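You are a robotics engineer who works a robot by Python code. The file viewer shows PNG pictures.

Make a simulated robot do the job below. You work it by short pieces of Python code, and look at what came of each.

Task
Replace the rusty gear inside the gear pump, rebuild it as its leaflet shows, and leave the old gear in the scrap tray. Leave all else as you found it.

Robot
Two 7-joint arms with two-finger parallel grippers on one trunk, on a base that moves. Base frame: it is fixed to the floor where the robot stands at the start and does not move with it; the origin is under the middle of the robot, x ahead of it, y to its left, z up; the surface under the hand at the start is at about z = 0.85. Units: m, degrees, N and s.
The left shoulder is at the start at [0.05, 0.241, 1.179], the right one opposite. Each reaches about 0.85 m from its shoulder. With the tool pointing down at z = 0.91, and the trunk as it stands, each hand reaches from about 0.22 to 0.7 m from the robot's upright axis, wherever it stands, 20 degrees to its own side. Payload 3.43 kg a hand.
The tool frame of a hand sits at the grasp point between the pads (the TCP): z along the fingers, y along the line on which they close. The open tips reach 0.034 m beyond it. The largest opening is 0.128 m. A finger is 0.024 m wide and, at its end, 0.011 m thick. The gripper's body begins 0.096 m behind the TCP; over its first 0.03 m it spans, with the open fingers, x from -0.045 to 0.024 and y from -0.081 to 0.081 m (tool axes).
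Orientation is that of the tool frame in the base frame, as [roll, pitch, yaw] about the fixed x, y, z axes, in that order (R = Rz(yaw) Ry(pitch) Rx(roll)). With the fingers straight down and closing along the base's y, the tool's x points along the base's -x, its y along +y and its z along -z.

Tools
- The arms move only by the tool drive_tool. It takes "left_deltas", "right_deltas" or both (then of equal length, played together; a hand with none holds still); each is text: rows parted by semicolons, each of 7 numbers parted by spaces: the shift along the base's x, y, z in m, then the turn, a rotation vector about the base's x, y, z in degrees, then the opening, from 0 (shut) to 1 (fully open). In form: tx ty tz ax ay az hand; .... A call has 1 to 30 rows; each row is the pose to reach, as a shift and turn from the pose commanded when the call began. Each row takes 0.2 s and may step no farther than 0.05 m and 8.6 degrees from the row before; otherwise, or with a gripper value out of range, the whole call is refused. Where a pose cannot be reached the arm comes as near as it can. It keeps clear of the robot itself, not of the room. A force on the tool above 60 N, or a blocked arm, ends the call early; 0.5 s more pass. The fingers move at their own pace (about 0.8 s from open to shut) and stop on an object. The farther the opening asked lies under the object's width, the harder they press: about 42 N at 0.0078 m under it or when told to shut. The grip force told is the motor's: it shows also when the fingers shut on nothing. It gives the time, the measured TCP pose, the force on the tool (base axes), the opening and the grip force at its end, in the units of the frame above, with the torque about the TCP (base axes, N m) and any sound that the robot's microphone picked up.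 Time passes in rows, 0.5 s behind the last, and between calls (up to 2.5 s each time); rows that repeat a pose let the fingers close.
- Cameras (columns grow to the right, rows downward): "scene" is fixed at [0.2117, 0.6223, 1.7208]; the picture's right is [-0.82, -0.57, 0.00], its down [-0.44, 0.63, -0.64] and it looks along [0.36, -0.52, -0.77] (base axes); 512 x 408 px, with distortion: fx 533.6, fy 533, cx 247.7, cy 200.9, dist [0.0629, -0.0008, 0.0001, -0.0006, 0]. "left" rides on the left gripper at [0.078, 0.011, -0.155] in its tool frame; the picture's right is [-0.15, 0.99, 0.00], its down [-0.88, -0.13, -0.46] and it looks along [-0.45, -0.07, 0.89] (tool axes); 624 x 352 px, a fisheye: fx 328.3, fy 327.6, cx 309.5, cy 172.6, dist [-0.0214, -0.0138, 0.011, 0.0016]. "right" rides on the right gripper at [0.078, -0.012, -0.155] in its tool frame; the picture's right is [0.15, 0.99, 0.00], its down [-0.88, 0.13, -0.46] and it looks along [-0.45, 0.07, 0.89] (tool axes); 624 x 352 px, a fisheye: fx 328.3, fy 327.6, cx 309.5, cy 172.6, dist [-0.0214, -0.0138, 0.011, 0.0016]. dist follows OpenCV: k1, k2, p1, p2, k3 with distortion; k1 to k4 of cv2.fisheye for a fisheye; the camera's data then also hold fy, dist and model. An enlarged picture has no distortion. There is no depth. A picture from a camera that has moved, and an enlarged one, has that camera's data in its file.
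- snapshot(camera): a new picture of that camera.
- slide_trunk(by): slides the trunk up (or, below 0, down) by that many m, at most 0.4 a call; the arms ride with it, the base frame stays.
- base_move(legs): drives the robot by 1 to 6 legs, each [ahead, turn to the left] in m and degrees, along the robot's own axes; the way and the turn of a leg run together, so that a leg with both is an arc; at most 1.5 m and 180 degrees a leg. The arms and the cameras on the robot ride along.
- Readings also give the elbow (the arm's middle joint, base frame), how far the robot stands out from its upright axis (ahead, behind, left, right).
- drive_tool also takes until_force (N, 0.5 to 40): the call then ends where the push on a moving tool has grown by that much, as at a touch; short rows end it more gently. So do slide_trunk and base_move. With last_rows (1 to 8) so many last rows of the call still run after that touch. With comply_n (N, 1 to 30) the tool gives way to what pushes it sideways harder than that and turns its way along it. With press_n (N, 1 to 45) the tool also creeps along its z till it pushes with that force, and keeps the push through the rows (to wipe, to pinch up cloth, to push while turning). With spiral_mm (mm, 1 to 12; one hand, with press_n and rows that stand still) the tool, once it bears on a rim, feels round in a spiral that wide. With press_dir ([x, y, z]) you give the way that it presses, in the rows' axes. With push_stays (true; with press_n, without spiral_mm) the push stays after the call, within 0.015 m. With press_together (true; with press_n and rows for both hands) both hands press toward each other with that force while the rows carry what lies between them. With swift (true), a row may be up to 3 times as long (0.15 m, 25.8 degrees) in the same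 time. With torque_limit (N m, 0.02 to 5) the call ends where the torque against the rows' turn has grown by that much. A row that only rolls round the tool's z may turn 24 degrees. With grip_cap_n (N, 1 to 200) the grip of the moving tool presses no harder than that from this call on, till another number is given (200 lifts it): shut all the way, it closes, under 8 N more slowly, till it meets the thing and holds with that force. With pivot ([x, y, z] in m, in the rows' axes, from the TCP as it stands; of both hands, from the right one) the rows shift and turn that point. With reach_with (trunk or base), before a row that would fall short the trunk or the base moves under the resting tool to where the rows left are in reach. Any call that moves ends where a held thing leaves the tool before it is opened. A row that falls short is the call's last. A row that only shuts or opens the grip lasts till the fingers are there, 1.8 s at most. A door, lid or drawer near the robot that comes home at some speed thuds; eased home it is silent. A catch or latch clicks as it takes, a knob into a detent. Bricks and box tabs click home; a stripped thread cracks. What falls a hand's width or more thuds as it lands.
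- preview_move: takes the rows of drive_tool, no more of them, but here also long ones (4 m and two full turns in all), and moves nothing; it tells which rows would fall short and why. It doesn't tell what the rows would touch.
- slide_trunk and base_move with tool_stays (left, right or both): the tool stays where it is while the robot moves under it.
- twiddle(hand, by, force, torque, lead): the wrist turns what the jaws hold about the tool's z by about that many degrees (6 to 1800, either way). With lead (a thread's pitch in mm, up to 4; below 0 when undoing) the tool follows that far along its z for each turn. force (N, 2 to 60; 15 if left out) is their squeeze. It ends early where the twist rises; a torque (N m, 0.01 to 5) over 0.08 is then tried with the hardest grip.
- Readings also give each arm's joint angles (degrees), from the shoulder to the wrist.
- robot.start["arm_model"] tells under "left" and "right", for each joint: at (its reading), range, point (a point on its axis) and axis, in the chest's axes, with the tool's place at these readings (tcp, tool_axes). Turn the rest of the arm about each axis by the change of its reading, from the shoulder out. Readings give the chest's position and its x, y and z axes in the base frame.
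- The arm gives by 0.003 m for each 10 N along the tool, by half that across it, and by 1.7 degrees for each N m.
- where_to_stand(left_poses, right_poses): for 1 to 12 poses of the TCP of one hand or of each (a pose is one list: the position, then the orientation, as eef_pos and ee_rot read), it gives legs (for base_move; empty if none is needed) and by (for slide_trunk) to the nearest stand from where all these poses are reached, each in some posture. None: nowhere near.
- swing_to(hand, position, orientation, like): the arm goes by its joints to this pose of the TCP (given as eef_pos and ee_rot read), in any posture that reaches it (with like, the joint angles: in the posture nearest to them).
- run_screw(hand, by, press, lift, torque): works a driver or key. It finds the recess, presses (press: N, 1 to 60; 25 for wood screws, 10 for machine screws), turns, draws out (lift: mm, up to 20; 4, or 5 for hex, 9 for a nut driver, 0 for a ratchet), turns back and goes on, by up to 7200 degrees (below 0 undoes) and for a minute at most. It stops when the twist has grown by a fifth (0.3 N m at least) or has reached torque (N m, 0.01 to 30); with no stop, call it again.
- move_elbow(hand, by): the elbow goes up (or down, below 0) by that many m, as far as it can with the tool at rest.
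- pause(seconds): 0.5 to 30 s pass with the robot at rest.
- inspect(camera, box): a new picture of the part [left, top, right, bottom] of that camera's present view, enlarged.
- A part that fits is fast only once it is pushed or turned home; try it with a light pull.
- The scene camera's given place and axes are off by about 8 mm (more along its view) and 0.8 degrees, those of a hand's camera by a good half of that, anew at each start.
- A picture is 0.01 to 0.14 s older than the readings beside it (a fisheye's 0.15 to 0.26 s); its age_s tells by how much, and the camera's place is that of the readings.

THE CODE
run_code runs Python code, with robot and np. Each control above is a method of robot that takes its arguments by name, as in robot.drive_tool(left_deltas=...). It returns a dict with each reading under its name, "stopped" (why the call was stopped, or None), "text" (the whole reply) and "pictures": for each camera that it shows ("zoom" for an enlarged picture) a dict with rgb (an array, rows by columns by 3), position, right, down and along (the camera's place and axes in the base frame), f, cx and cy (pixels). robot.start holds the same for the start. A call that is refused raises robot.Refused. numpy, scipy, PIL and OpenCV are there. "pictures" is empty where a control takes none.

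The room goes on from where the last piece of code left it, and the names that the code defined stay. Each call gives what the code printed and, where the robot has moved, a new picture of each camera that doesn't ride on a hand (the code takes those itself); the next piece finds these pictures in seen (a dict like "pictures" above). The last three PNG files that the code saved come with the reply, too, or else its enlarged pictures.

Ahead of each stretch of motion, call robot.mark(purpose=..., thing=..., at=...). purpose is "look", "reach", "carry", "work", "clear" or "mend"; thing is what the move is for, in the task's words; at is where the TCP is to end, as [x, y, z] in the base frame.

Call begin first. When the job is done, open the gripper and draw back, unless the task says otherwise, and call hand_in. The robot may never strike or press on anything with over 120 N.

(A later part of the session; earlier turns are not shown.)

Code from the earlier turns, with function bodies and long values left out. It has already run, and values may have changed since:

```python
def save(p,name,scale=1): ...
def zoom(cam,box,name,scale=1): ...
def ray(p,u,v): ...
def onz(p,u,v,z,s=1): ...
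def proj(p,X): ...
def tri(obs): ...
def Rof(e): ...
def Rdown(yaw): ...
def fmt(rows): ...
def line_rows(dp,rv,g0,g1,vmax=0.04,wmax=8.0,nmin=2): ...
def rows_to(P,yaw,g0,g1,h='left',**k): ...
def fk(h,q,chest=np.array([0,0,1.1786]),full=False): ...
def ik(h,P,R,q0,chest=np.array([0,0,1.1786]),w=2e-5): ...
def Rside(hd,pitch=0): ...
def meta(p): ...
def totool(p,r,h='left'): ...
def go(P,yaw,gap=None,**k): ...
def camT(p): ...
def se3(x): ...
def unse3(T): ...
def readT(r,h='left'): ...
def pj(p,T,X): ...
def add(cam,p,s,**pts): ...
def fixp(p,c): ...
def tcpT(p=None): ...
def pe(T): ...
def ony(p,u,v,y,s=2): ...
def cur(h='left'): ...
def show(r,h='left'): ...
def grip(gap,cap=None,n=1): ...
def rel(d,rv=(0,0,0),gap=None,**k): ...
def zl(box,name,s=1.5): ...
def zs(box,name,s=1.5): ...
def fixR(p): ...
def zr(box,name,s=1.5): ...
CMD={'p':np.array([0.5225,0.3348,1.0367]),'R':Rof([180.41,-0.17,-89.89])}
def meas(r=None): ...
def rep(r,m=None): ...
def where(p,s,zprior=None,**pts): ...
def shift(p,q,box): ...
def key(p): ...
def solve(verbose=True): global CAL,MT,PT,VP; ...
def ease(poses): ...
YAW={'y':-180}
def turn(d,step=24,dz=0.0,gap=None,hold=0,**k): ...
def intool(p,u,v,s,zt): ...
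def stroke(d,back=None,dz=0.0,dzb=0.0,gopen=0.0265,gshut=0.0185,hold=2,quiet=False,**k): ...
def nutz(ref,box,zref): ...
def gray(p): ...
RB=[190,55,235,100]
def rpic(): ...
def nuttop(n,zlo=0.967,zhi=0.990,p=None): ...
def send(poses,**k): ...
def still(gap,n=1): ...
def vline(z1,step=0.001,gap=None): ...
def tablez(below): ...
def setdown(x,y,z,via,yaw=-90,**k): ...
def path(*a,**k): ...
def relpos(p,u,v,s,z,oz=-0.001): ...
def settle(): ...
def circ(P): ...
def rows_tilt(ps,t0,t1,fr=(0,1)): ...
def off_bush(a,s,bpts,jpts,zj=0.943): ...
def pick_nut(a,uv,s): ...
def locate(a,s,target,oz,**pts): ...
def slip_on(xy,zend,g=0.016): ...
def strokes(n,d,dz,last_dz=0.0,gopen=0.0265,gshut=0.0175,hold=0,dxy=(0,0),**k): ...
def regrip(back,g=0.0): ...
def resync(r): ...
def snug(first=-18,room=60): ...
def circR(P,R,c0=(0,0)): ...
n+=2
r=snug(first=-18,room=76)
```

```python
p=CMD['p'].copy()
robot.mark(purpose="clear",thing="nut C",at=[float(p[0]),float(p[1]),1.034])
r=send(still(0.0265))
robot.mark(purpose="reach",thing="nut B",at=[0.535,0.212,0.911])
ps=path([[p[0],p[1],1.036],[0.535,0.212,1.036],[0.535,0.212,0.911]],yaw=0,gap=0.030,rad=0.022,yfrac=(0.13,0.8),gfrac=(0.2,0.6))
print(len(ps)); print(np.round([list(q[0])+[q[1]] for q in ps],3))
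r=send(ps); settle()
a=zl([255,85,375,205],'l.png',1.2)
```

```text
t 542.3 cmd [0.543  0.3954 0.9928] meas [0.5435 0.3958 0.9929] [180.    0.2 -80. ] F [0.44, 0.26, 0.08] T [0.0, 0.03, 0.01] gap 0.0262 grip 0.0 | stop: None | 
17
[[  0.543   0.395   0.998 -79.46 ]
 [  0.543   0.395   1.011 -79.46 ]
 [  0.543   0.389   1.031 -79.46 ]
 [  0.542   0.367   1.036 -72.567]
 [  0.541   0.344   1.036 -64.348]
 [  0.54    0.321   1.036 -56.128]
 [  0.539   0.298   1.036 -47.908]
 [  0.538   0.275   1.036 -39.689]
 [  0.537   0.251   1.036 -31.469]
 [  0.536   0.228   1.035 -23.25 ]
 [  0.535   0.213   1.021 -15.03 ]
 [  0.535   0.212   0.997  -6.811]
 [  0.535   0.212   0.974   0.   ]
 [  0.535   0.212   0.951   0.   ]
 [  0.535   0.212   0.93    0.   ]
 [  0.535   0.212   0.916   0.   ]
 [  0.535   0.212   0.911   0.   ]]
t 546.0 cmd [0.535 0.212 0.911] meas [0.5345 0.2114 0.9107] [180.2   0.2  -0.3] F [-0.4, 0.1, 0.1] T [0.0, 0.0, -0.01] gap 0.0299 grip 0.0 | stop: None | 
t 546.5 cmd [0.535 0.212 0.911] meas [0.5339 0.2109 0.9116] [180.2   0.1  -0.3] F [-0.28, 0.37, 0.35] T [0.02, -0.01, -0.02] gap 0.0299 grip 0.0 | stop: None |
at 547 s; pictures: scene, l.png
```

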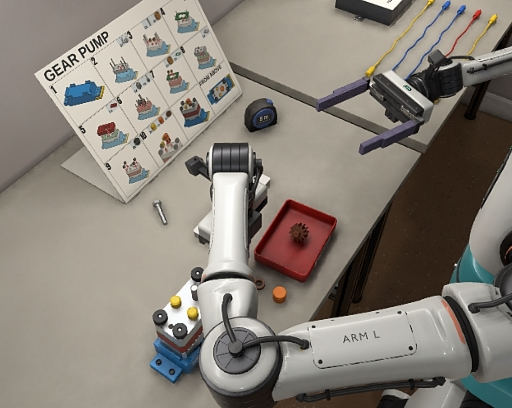

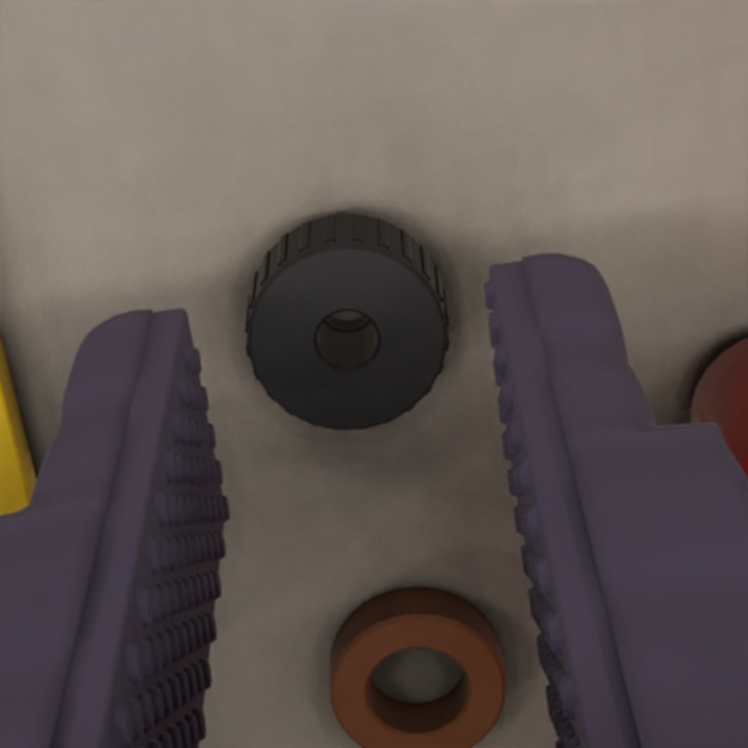

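```python
print('seal',CMD['p']+relpos(a,418.5,690,1.2,0.857,-0.0004))
robot.mark(purpose="reach",thing="nut B",at=[0.535,0.212,0.8893])
p=pick_nut(a,(348,339),1.2)
b=zl([255,85,375,205],'l.png',1.2)
```

```text
seal [0.4857 0.2108 0.911 ]
nut rel [ 0.0014  0.0003 -0.    ]
t 547.7 cmd [0.5364 0.2123 0.8893] meas [0.5364 0.2113 0.8896] [180.2   0.1  -0.2] F [0.0, 0.3, -0.3] T [-0.02, 0.0, 0.01] gap 0.0299 grip 0.2 | stop: None | 
t 548.5 cmd [0.5364 0.2123 0.8893] meas [0.5364 0.2113 0.8895] [180.2   0.1  -0.2] F [0.07, -0.27, 0.07] T [0.0, 0.02, 0.01] gap 0.0208 grip 24.7 | stop: None |
at 549 s; pictures: scene, l.png
```

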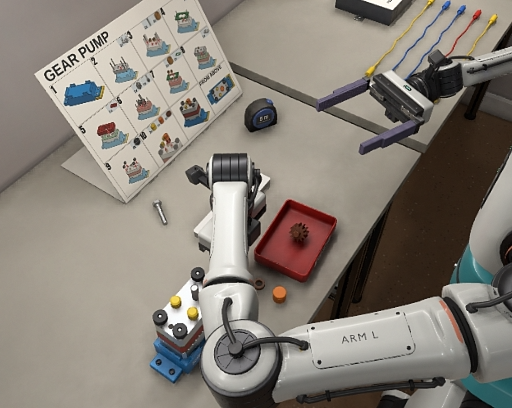

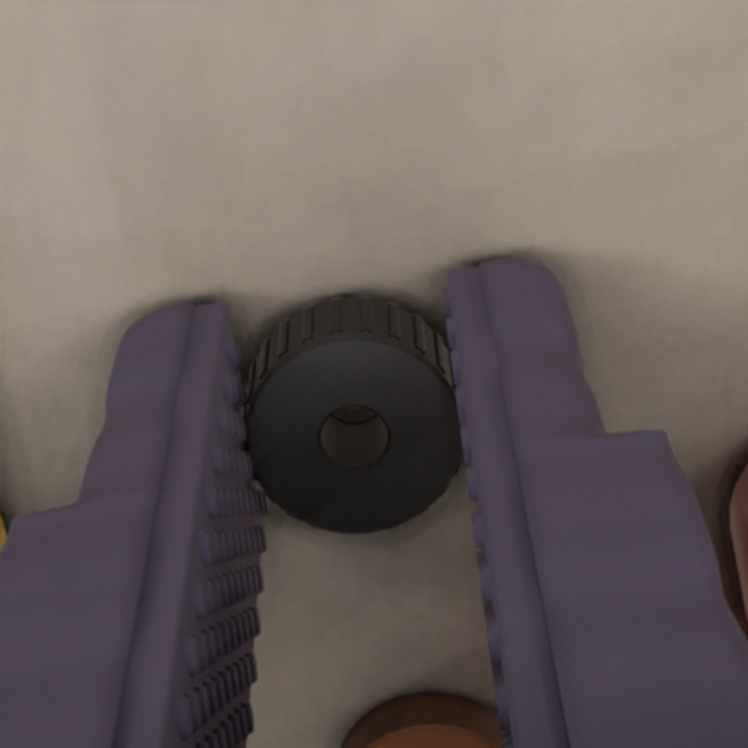

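```python
print('nut in tool',intool(b,355,436,1.2,0.0243))
robot.mark(purpose="carry",thing="nut B to its stud",at=[0.504,0.3049,1.0105])
p=CMD['p'].copy()
ps=path([[p[0],p[1]+0.01,1.024],[0.504,0.3049,1.024],[0.504,0.3049,1.0105]],yaw=90,rad=0.035,vend=0.005,yfrac=(0.08,0.95))
print(len(ps)); print(np.round([list(q[0])+[q[1]] for q in ps],3))
r=send(ps); settle()
a=zr(RB,'r.png',1.5)
b=zl([255,70,375,190],'l.png',1.5)
```

```text
nut in tool [-0.0006  0.      0.0243]
16
[[ 0.536  0.212  0.892  0.   ]
 [ 0.536  0.213  0.9    0.   ]
 [ 0.536  0.214  0.914  3.396]
 [ 0.536  0.215  0.932 11.407]
 [ 0.536  0.217  0.949 19.417]
 [ 0.536  0.218  0.966 27.428]
 [ 0.536  0.219  0.983 35.438]
 [ 0.536  0.222  1.    43.448]
 [ 0.533  0.23   1.015 51.459]
 [ 0.528  0.244  1.023 59.469]
 [ 0.522  0.26   1.024 67.479]
 [ 0.515  0.276  1.024 75.49 ]
 [ 0.509  0.292  1.024 83.5  ]
 [ 0.504  0.304  1.021 90.   ]
 [ 0.504  0.305  1.013 90.   ]
 [ 0.504  0.305  1.01  90.   ]]
t 552.0 cmd [0.504  0.3049 1.0105] meas [0.5038 0.3044 1.011 ] [180.    0.1  89.7] F [-0.2, 0.4, -0.5] T [0.04, -0.01, 0.0] gap 0.0208 grip 25.2 | stop: None | 
t 552.5 cmd [0.504  0.3049 1.0105] meas [0.5037 0.3044 1.0112] [180.    0.1  89.6] F [-0.07, 0.29, -0.06] T [0.02, 0.02, 0.01] gap 0.0208 grip 24.7 | stop: None |
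at 553 s; pictures: scene, r.png, l.png
```

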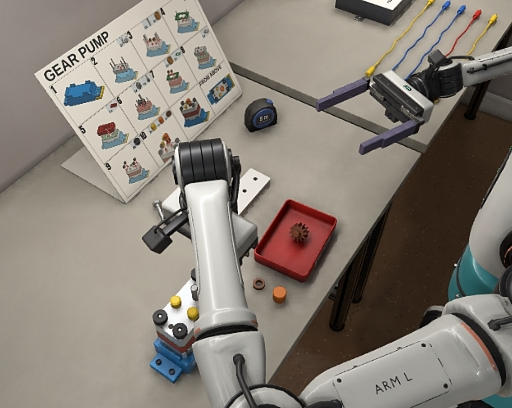

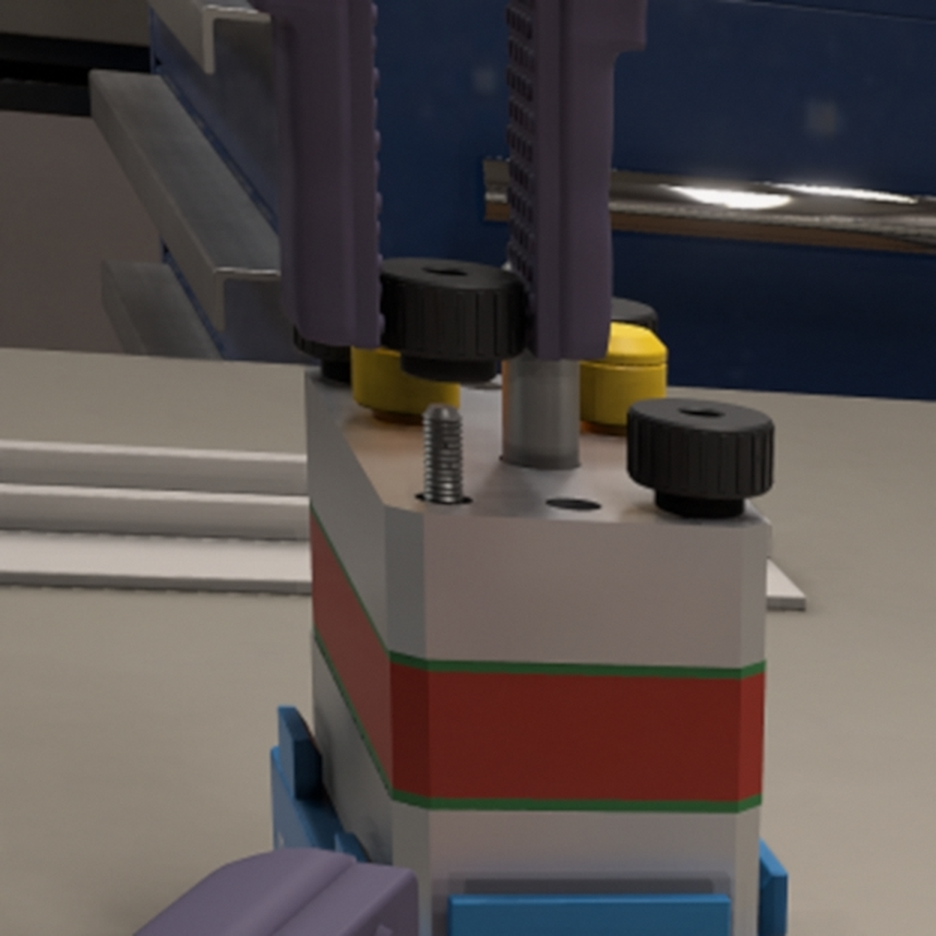

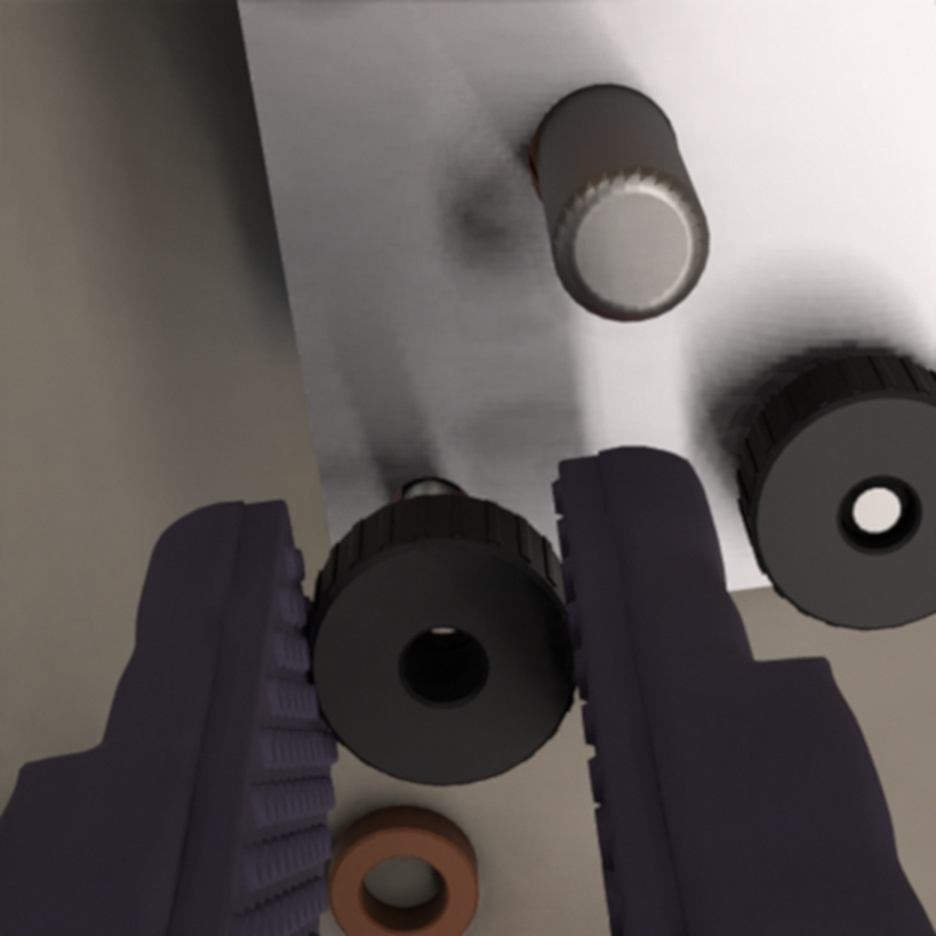

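```python
oz=0.0003
nut=relpos(b,443.5,665,1.5,CMD['p'][2]+oz-0.0243,oz)[:2]
t=locate(b,1.5,'B',oz,sh=(632.5,249),A=(876.5,510))
print('nut',nut,'stud',t,'diff',t-nut)
# hole rim (far edge) and stud tip edge
print('rim',relpos(b,430,478,1.5,0.9539,oz), 'tip edge',relpos(b,442,634,1.5,0.9678,oz))
print('side', ony(a,449.5,372,0.305,1.5), ony(a,442,410,0.305,1.5))
```

```text
scale 0.9803 yaw 0.68 res mm [[-0.19, 0.3], [0.19, -0.3]]
nut [-0.     -0.0007] stud [-0.0007 -0.0009] diff [-0.0007 -0.0002]
rim [-0.0004  0.0035 -0.    ] tip edge [-0.0008 -0.0061 -0.    ]
side [0.505 0.305 0.972] [0.5038 0.305  0.9663]
at 553 s; pictures: none, as the robot has not moved
```

```python
xyB=CMD['p'][:2]+[-0.001,0.0]
robot.mark(purpose="carry",thing="nut B onto its stud",at=[float(xyB[0]),float(xyB[1]),0.9968])
r=slip_on(xyB,0.9968)
a=zr(RB,'r.png',1.5)
```

```text
t 554.9 cmd [0.503  0.3049 0.9968] meas [0.5035 0.3053 0.9961] [180.1   0.   89.6] F [0.08, 0.91, -0.07] T [0.08, 0.0, -0.01] gap 0.0208 grip 24.6 | stop: None |
at 555 s; pictures: scene, r.png
```

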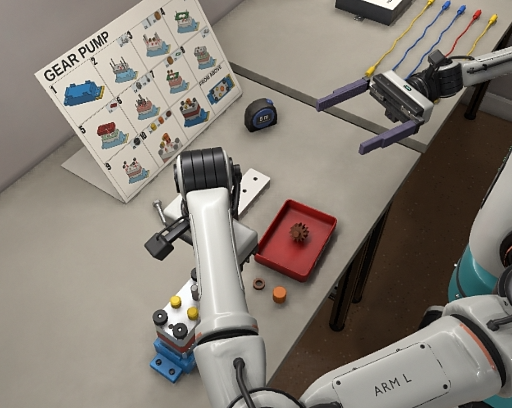

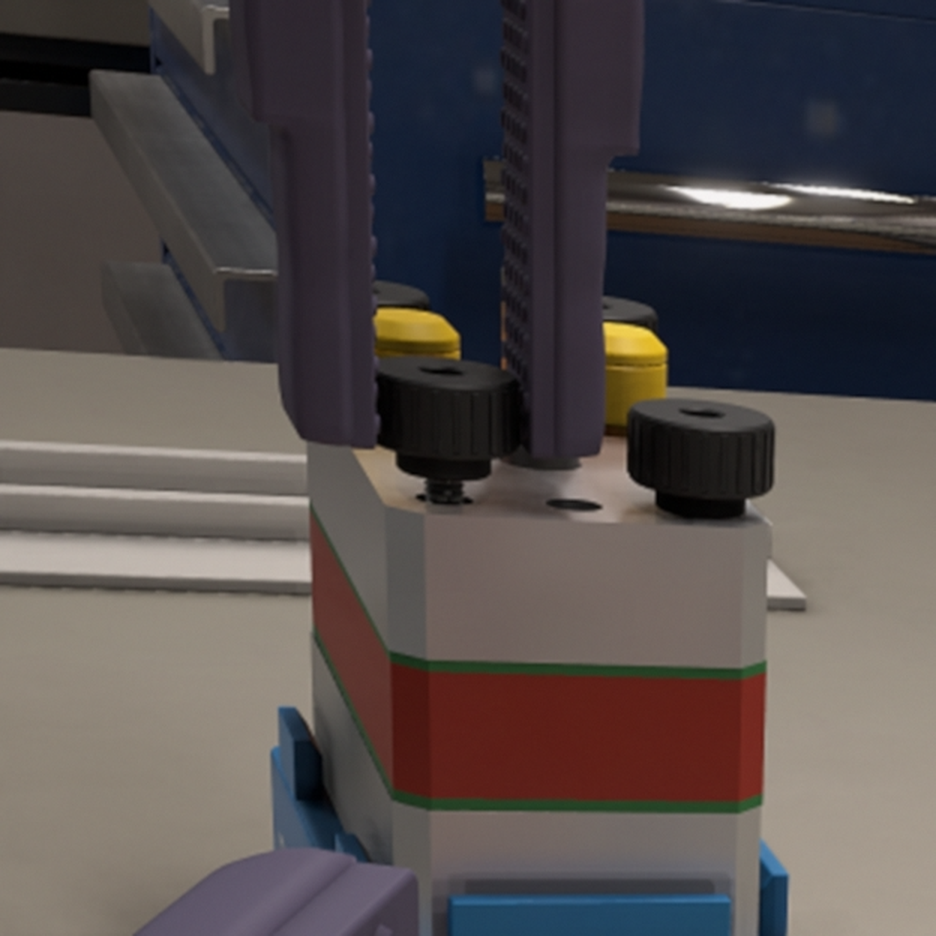

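```python
robot.mark(purpose="work",thing="nut B, screw it down",at=[float(xyB[0]),float(xyB[1]),0.9925])
r=turn(-270,dz=-0.0008,torque_limit=0.1)
n=1
if r['stopped'] is None:
    r=strokes(1,-270,-0.0007,torque_limit=0.08); n+=1
print(n,r['stopped'],CMD['p'],YAW)
a=zr(RB,'r.png',1.5)
b=zl([255,70,375,190],'l.png',1.2)
```

```text
t 557.8 cmd [0.503  0.3049 0.996 ] meas [0.5023 0.3046 0.9959] [180.1   0.  179.6] F [-3.3, -1.9, -0.5] T [0.0, 0.05, 0.01] gap 0.0208 grip 24.5 | stop: None | 
t 564.7 z 0.9953 F [-2.8, -2.0, -0.5] T [-0.07, 0.0, 0.01] grip 16.3
2 None [0.503  0.3049 0.9953] {'y': np.float64(-180.0)}
at 565 s; pictures: scene, r.png, l.png
```

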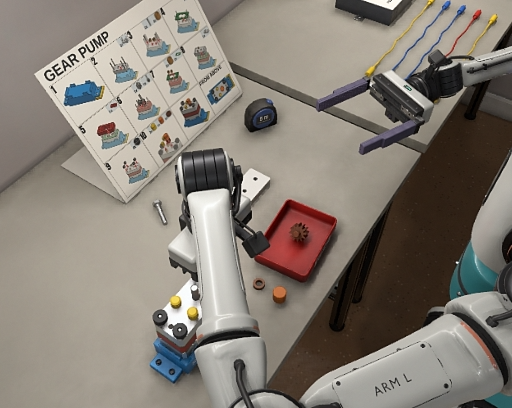

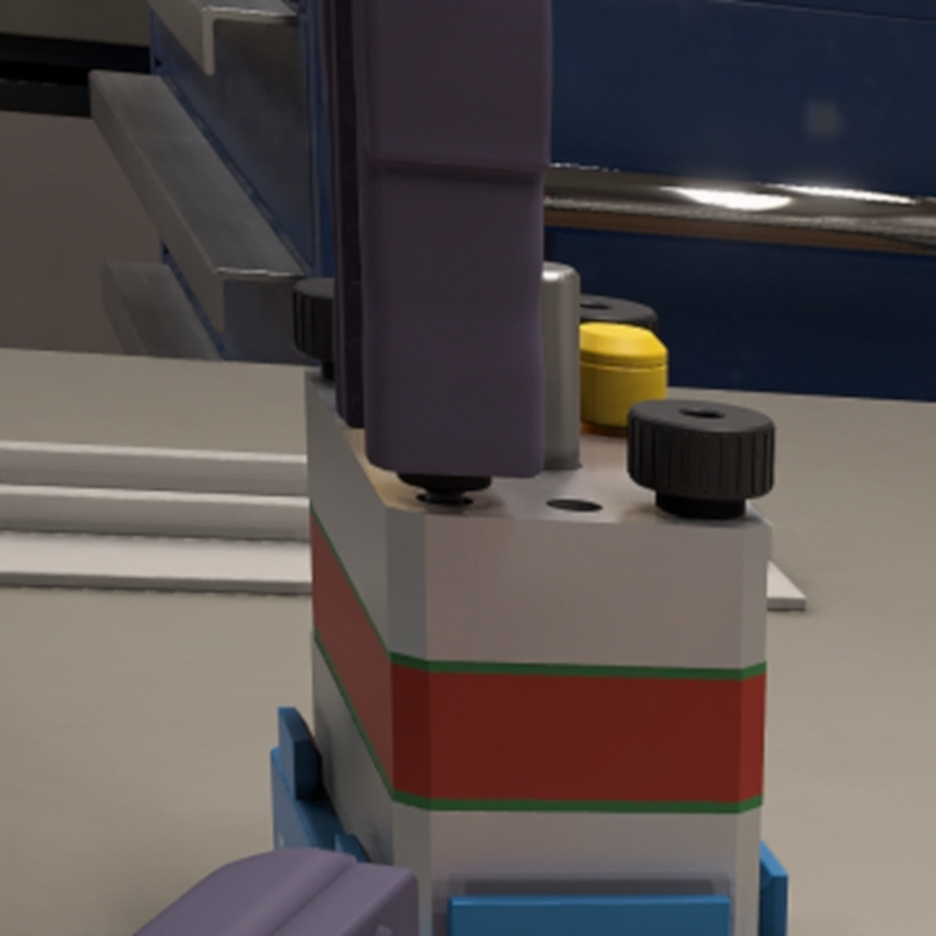

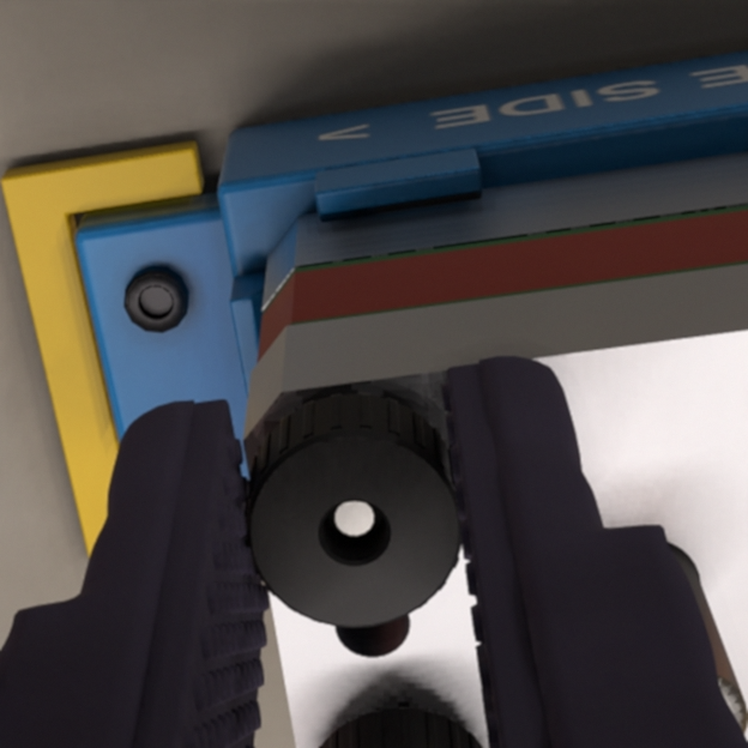

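```python
for k in range(4):
    r=strokes(1,-270,-0.0007,torque_limit=0.08); n+=1
    if r['stopped'] is not None: break
print(n,r['stopped'],CMD['p'],YAW); print(r['left_joint angles'], r['left_ee_rot'])
a=zr(RB,'r.png',1.5)
b=zl([255,70,375,190],'l.png',1.2)
```

```text
t 571.6 z 0.9946 F [-2.3, -1.6, 0.3] T [-0.05, 0.13, -0.01] grip 16.4
t 578.4 z 0.9939 F [-0.1, -0.6, 0.1] T [0.03, 0.02, 0.01] grip 16.9
t 585.1 z 0.9932 F [-1.8, -2.0, -0.6] T [-0.05, 0.03, 0.02] grip 16.6
t 590.3 cmd [0.503  0.3049 0.9932] meas [0.5033 0.3045 0.9927] [180.    0.2 -11.7] F [-0.3, -0.2, 0.8] T [0.06, 0.04, -0.05] gap 0.0203 grip 13.5 | stop: stopped in row 20 (left hand): the torque grew by the amount asked; the commanded pose is now the measured one | stopped in row 20 (left hand): the torque grew by the amount asked; the commanded pose is now the measured one
6 stopped in row 20 (left hand): the torque grew by the amount asked; the commanded pose is now the measured one [0.503  0.3049 0.9932] {'y': np.float64(-180.0)}
[78.9, 61.1, -71.3, 108.2, -92.3, 100.2, 34.4] [180.0, 0.2, -11.7]
at 590 s; pictures: scene, r.png, l.png
```

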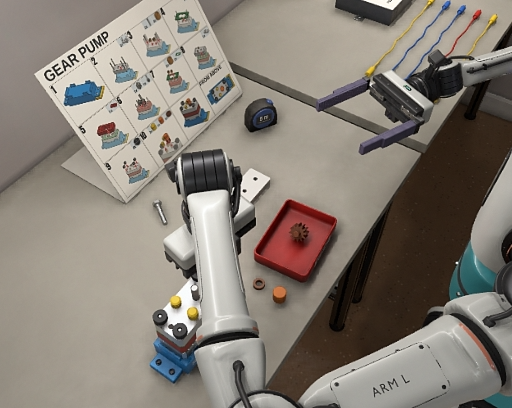

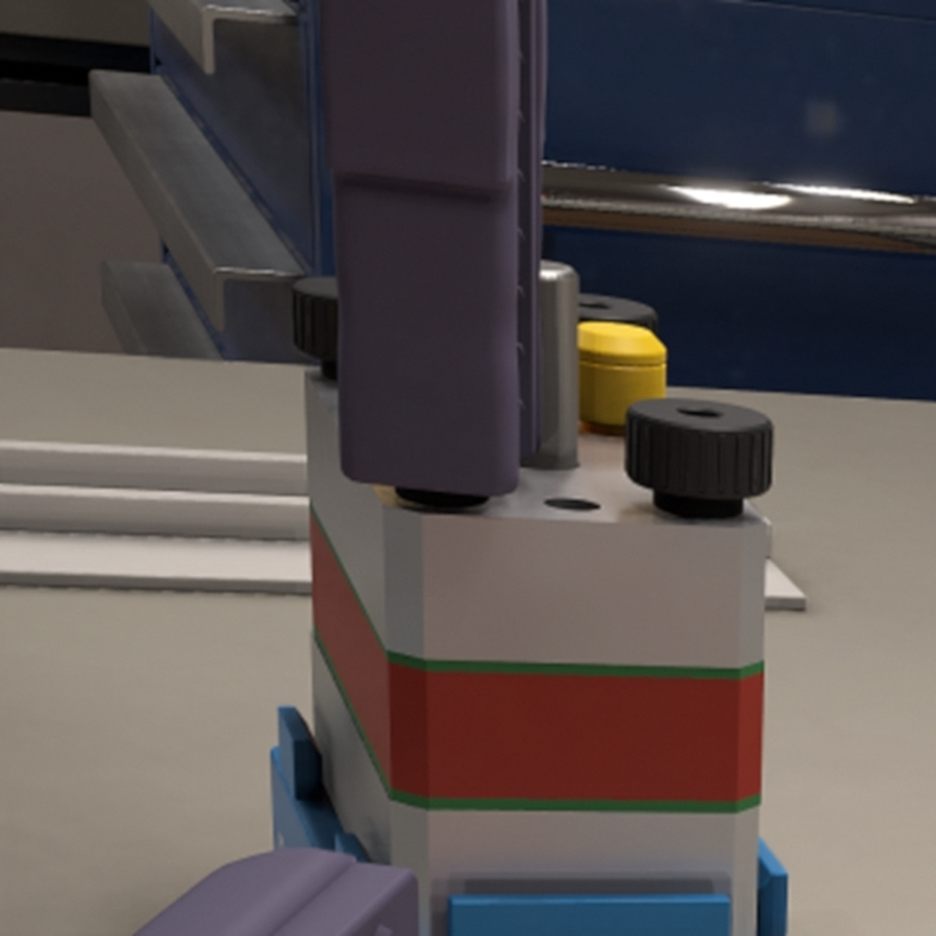

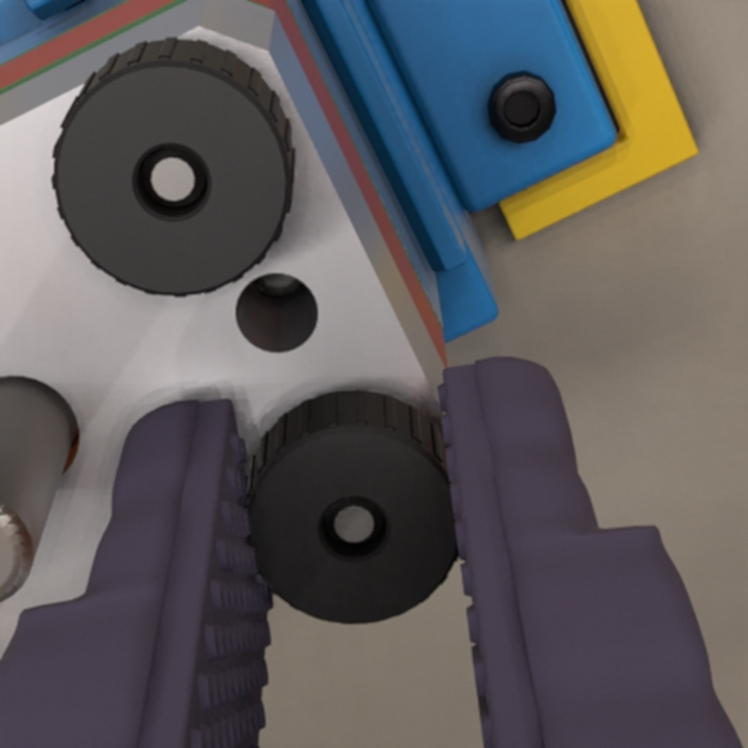

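```python
resync(r)
robot.mark(purpose="work",thing="nut B, snug it",at=[float(x) for x in CMD['p']])
r=snug(first=-18,room=70)
a=zr(RB,'r.png',1.3)
```

```text
resync [0.5033 0.3045 0.9927] -11.63
t 590.9 cmd [0.5033 0.3045 0.9927] meas [0.5033 0.3045 0.9927] [180.    0.2 -11.7] F [0.02, -0.05, 0.31] T [0.11, 0.04, -0.04] gap 0.0198 grip 39.9 | stop: None | 
t 592.1 cmd [0.5033 0.3045 0.9927] meas [0.5029 0.3048 0.9924] [179.9   0.1 -29.5] F [0.1, 0.4, -1.1] T [0.0, -0.01, 0.1] gap 0.0193 grip 39.3 | stop: None | 
t 593.3 cmd [0.5033 0.3045 0.9927] meas [0.5031 0.304  0.9921] [180.1   0.  -47.2] F [0.1, 0.1, 0.3] T [0.02, -0.02, 0.26] gap 0.0192 grip 39.0 | stop: None | 
snugged by -36.0 Tz 0.26
at 593 s; pictures: scene, r.png
```

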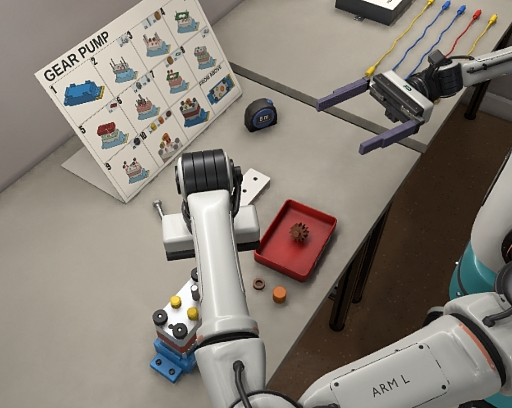

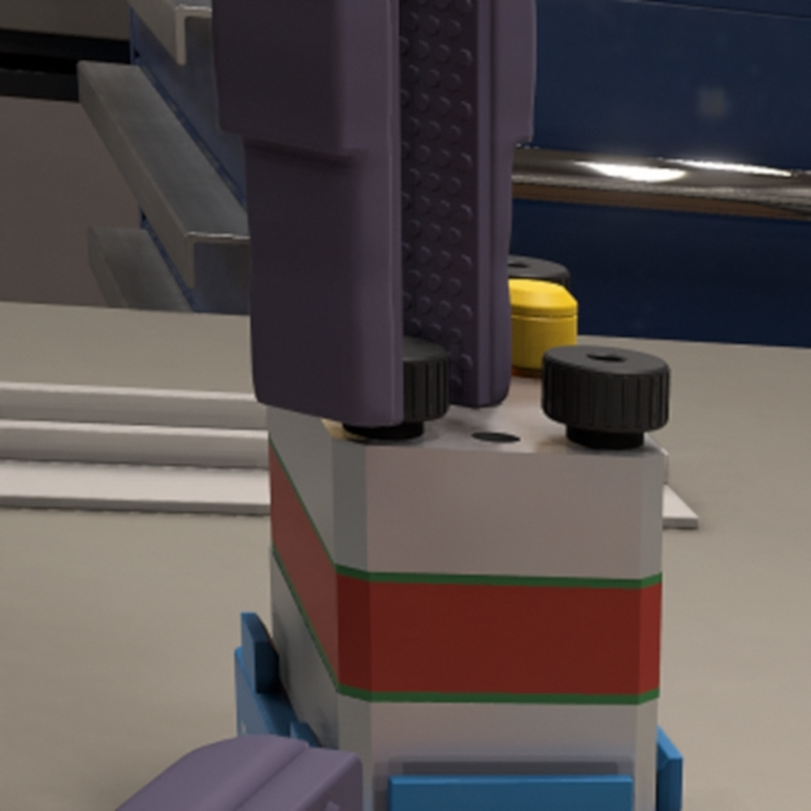

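```python
p=CMD['p'].copy()
robot.mark(purpose="clear",thing="nut B",at=[float(p[0]),float(p[1]),1.02])
r=send(still(0.0265))
robot.mark(purpose="reach",thing="brown seal",at=[0.4857,0.2108,0.905])
ps=path([[p[0],p[1],1.026],[0.4857,0.2108,1.016],[0.4857,0.2108,0.905]],yaw=-90,gap=0.031,rad=0.022,yfrac=(0.2,0.8),gfrac=(0.25,0.6))
print(len(ps)); print(np.round([list(q[0])+[q[1]] for q in ps],3))
r=send(ps); settle()
b=zl([255,85,375,205],'l.png',1.5)
a=zr(RB,'r.png',1.3)
```

```text
t 594.1 cmd [0.5033 0.3045 0.9927] meas [0.504  0.3039 0.9921] [179.9   0.1 -47.7] F [0.24, -0.2, 0.22] T [-0.01, -0.01, 0.04] gap 0.0266 grip 0.1 | stop: None | 
11
[[  0.503   0.305   0.999 -47.63 ]
 [  0.503   0.304   1.014 -47.63 ]
 [  0.5     0.285   1.024 -47.869]
 [  0.495   0.259   1.021 -56.248]
 [  0.49    0.233   1.018 -64.626]
 [  0.486   0.212   1.004 -73.004]
 [  0.486   0.211   0.978 -81.382]
 [  0.486   0.211   0.951 -89.761]
 [  0.486   0.211   0.926 -90.   ]
 [  0.486   0.211   0.911 -90.   ]
 [  0.486   0.211   0.905 -90.   ]]
t 596.8 cmd [0.4857 0.2108 0.905 ] meas [0.486  0.2105 0.9053] [180.    0.2 -89.7] F [0.0, 0.4, 0.0] T [0.01, 0.01, -0.01] gap 0.0302 grip 0.0 | stop: None | 
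t 597.3 cmd [0.4857 0.2108 0.905 ] meas [0.486  0.2106 0.9052] [180.    0.2 -89.7] F [0.09, -0.11, 0.22] T [-0.02, 0.0, 0.01] gap 0.0302 grip 0.1 | stop: None |
at 597 s; pictures: scene, l.png, r.png
```

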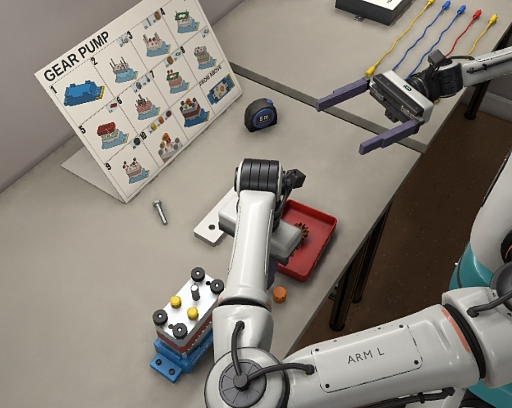

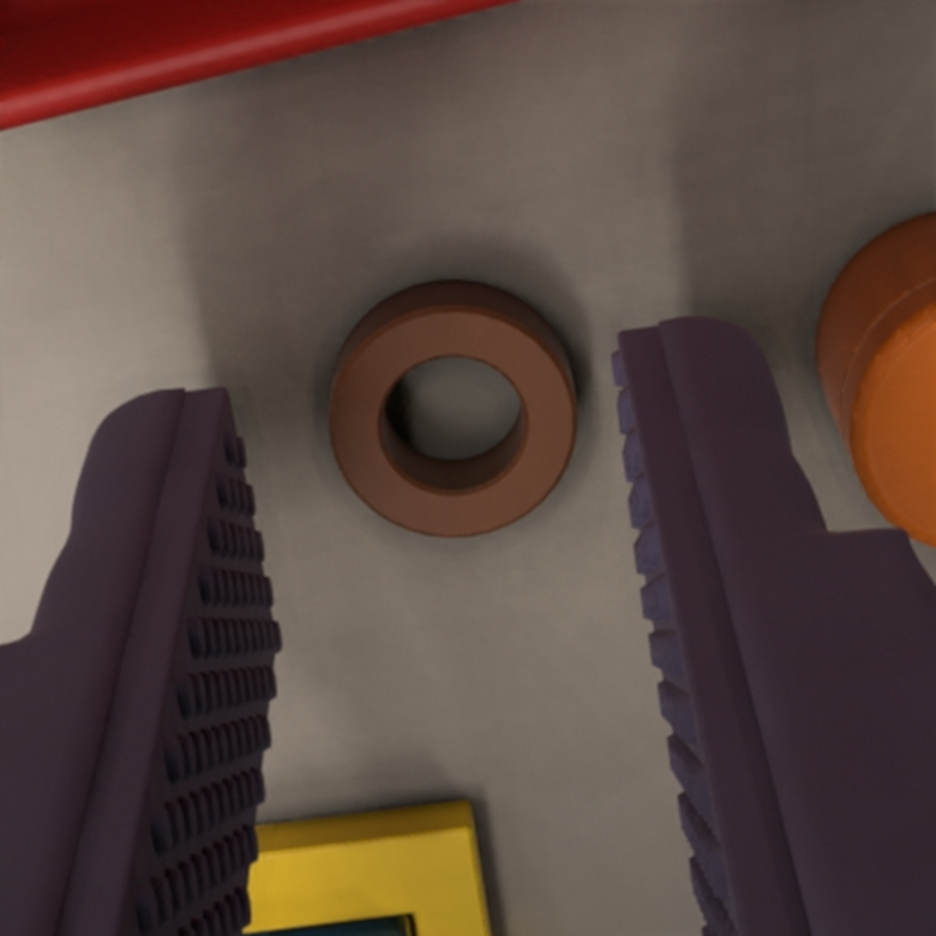

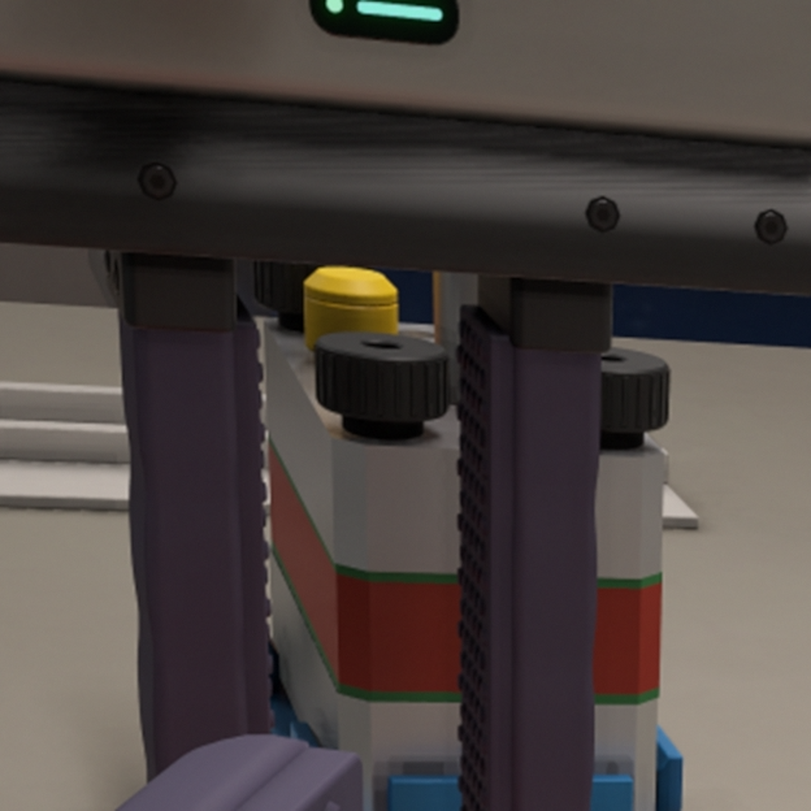

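```python
d=relpos(b,453.5,425,1.5,0.857,0.0); print(d)
print('OD',np.linalg.norm(relpos(b,331,421,1.5,0.857,0)-relpos(b,577,421,1.5,0.857,0)),'ID',np.linalg.norm(relpos(b,380,425,1.5,0.857,0)-relpos(b,527,425,1.5,0.857,0)))
assert np.linalg.norm(d)<0.004
p=CMD['p']+d; p[2]=0.8858
robot.mark(purpose="reach",thing="brown seal",at=[float(x) for x in p])
r=send(path([p],vend=0.004,acc=0.005)); r=send(still(0.0175,1))
b=zl([255,85,375,205],'l.png',1.5)
```

```text
[-0.0012 -0.0001  0.    ]
OD 0.0217441383767946 ID 0.013003919378236804
t 598.4 cmd [0.4845 0.2107 0.8858] meas [0.4843 0.2109 0.8858] [180.    0.2 -89.7] F [-0.3, -0.1, -0.1] T [0.0, -0.02, 0.05] gap 0.0302 grip 0.1 | stop: None | 
t 599.2 cmd [0.4845 0.2107 0.8858] meas [0.4846 0.2109 0.8855] [180.    0.2 -90.2] F [-0.15, -0.16, -0.03] T [0.01, -0.02, -0.01] gap 0.0213 grip 17.5 | stop: None |
at 599 s; pictures: scene, l.png
```

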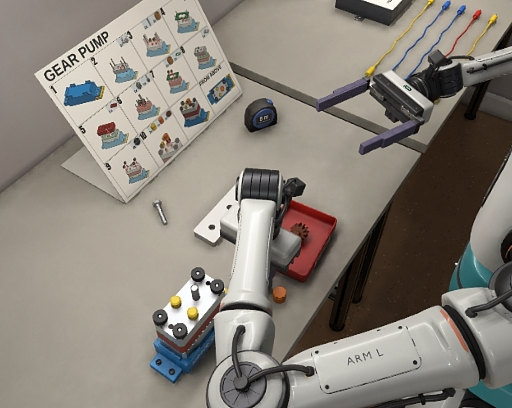

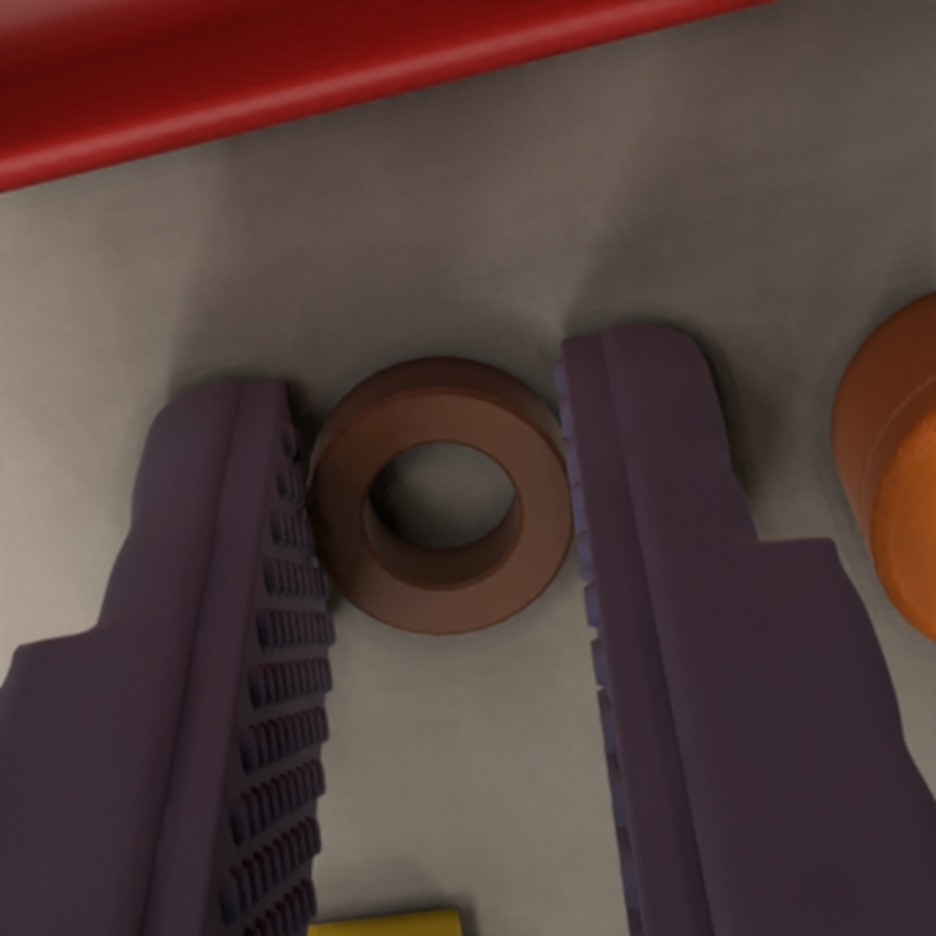

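```python
print('seal in tool',intool(b,442.5,515.5,1.5,0.0286))
p=CMD['p'].copy()
robot.mark(purpose="carry",thing="brown seal to the drive shaft",at=[0.5235,0.3358,1.0222])
ps=path([[p[0],p[1]+0.01,1.034],[0.5235,0.3358,1.034],[0.5235,0.3358,1.0222]],rad=0.035,vend=0.005)
print(len(ps)); print(np.round([list(q[0])+[q[1]] for q in ps],3))
r=send(ps); settle()
a=zr([190,45,235,90],'r.png',1.5)
b=zl([255,85,375,205],'l.png',1.5)
```

```text
seal in tool [0.0001 0.     0.0286]
11
[[  0.485   0.211   0.891 -90.   ]
 [  0.485   0.212   0.907 -90.   ]
 [  0.485   0.214   0.935 -90.   ]
 [  0.485   0.216   0.969 -90.   ]
 [  0.485   0.219   1.002 -90.   ]
 [  0.489   0.235   1.03  -90.   ]
 [  0.5     0.266   1.034 -90.   ]
 [  0.511   0.298   1.034 -90.   ]
 [  0.52    0.325   1.034 -90.   ]
 [  0.524   0.336   1.027 -90.   ]
 [  0.524   0.336   1.022 -90.   ]]
t 601.6 cmd [0.5235 0.3358 1.0222] meas [0.5239 0.3364 1.0226] [179.9   0.2 -90.2] F [-0.1, -0.2, 0.7] T [-0.02, -0.02, 0.01] gap 0.0213 grip 16.9 | stop: None | 
t 602.1 cmd [0.5235 0.3358 1.0222] meas [0.5241 0.3355 1.0228] [180.    0.2 -90.2] F [-0.3, -0.06, 0.25] T [-0.02, 0.01, 0.02] gap 0.0213 grip 16.6 | stop: None |
at 602 s; pictures: scene, r.png, l.png
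```

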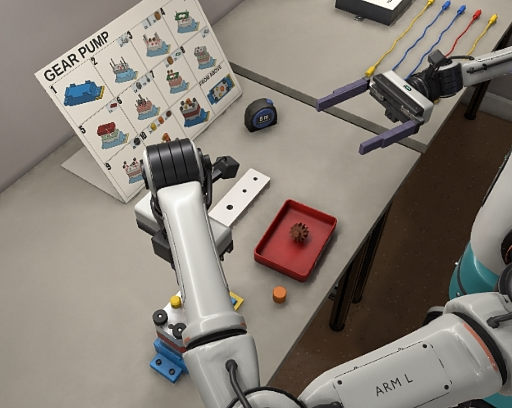

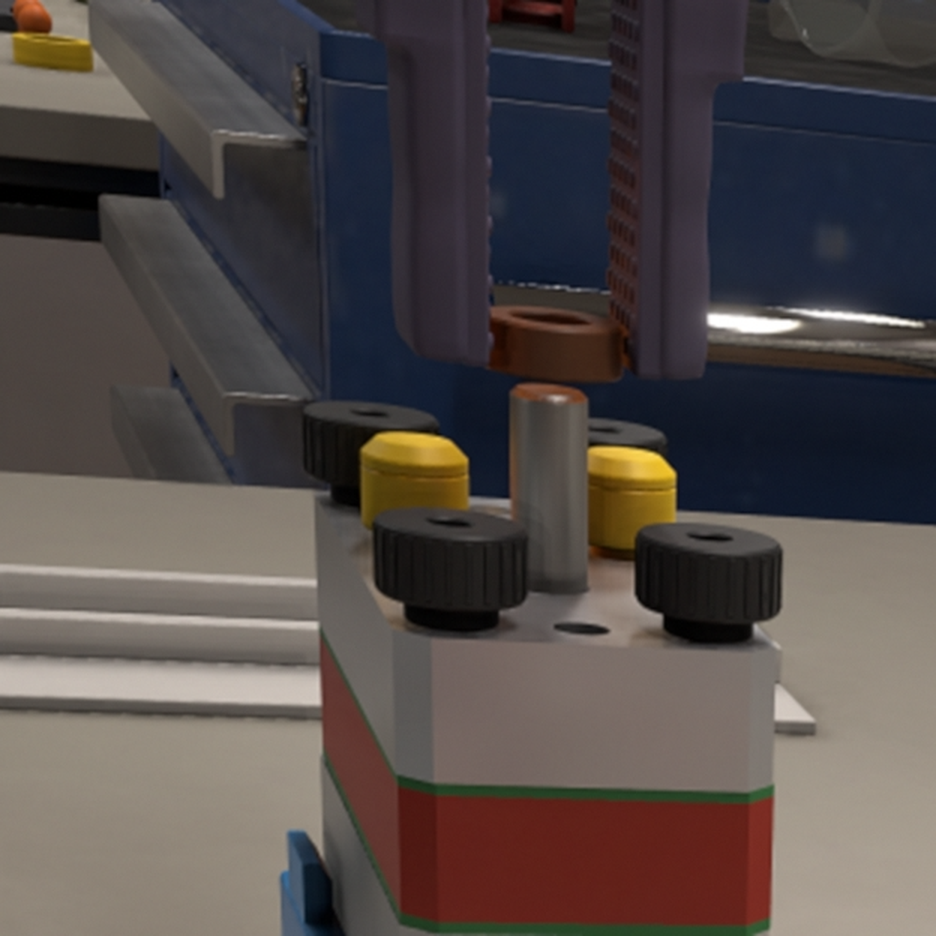

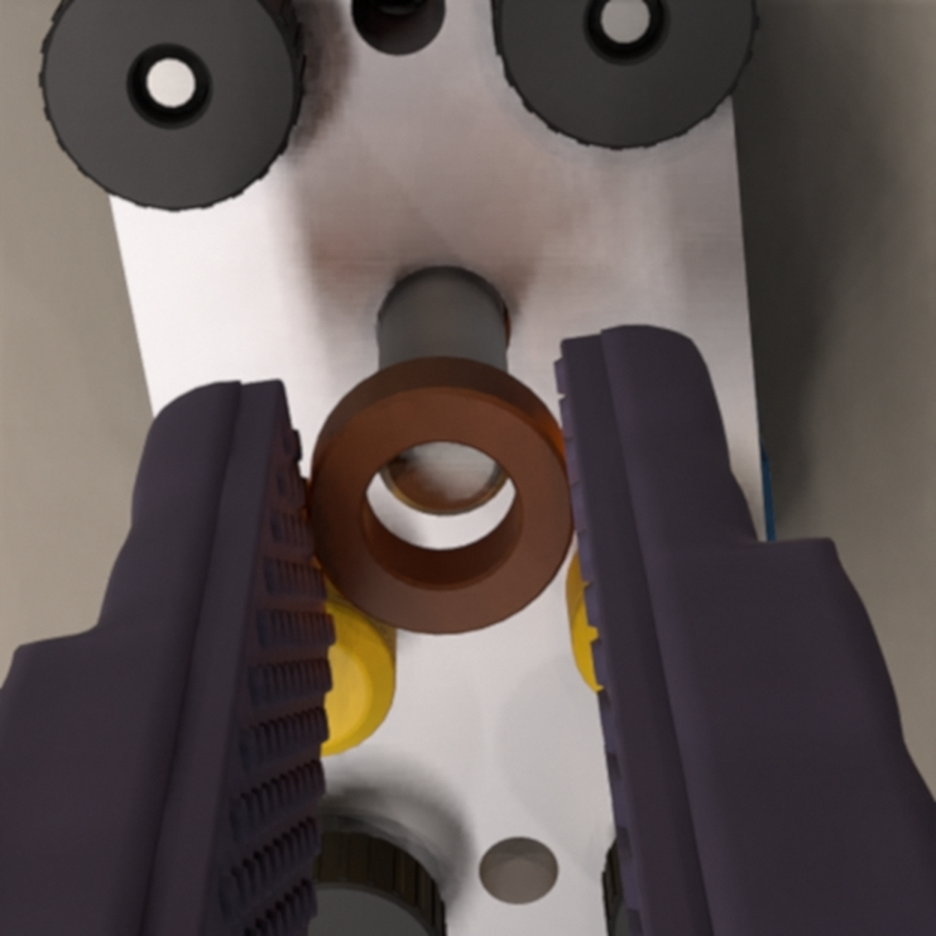

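```python
oz=0.0003
seal=relpos(b,442.5,515.5,1.5,CMD['p'][2]+oz-0.0286,oz)[:2]
t=locate(b,1.5,'sh',oz,A=(171,82),B=(625,19),d2=(518.5,870))
print('seal',seal,'shaft',t,'diff',t-seal)
far=[relpos(b,u,v,1.5,0.983,oz)[:2] for u,v in [(383,473),(410,504),(447,515),(485,503),(508,475)]]
print('far edge circle',circ(far)[:2], np.round(far,4))
near=[relpos(b,u,v,1.5,0.9539,oz)[:2] for u,v in [(378,318),(395,281),(440,266),(487,280),(507,318)]]
print('base circle',circ(near)[:2], np.round(near,4))
print('side',ony(a,552,316,0.336,1.5),ony(a,549,392,0.336,1.5))
```

```text
scale 0.9926 yaw -0.62 res mm [[0.03, -0.24], [-0.04, -0.26], [0.01, 0.5]]
seal [-0.     -0.0001] shaft [-0.0003 -0.0011] diff [-0.0003 -0.001 ]
far edge circle (array([-0.0006, -0.001 ]), np.float64(0.005667024970089851)) [[ 0.005  -0.    ]
 [ 0.0032  0.0032]
 [ 0.0002  0.0046]
 [-0.0032  0.004 ]
 [-0.0055  0.0017]]
base circle (array([-0.0006, -0.0021]), np.float64(0.006254588878214677)) [[ 0.0053 -0.0039]
 [ 0.0031 -0.0073]
 [-0.0013 -0.0081]
 [-0.0055 -0.0061]
 [-0.0069 -0.0021]]
side [0.5246 0.336  0.9946] [0.5241 0.336  0.983 ]
at 602 s; pictures: none, as the robot has not moved
```

```python
xyS=CMD['p'][:2]+[-0.0005,-0.001]
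robot.mark(purpose="carry",thing="brown seal down the drive shaft",at=[float(xyS[0]),float(xyS[1]),0.989])
zz=[1.021,1.0195,1.018,1.016,1.013,1.009,1.005,1.001,0.997,0.994,0.992,0.9905,0.9895,0.9885,0.9885,0.9885]
r=send([(np.array([*xyS,z]),YAW['y'],0.0175) for z in zz],until_force=6)
a=zr([190,50,235,95],'r.png',1.5)
b=zl([255,85,375,205],'l.png',1.5)
```

```text
t 605.5 cmd [0.523  0.3348 0.9885] meas [0.524  0.3347 0.989 ] [180.    0.2 -90.2] F [-0.12, 0.37, 2.04] T [0.0, 0.0, 0.0] gap 0.0213 grip 16.6 | stop: None |
at 606 s; pictures: scene, r.png, l.png
```

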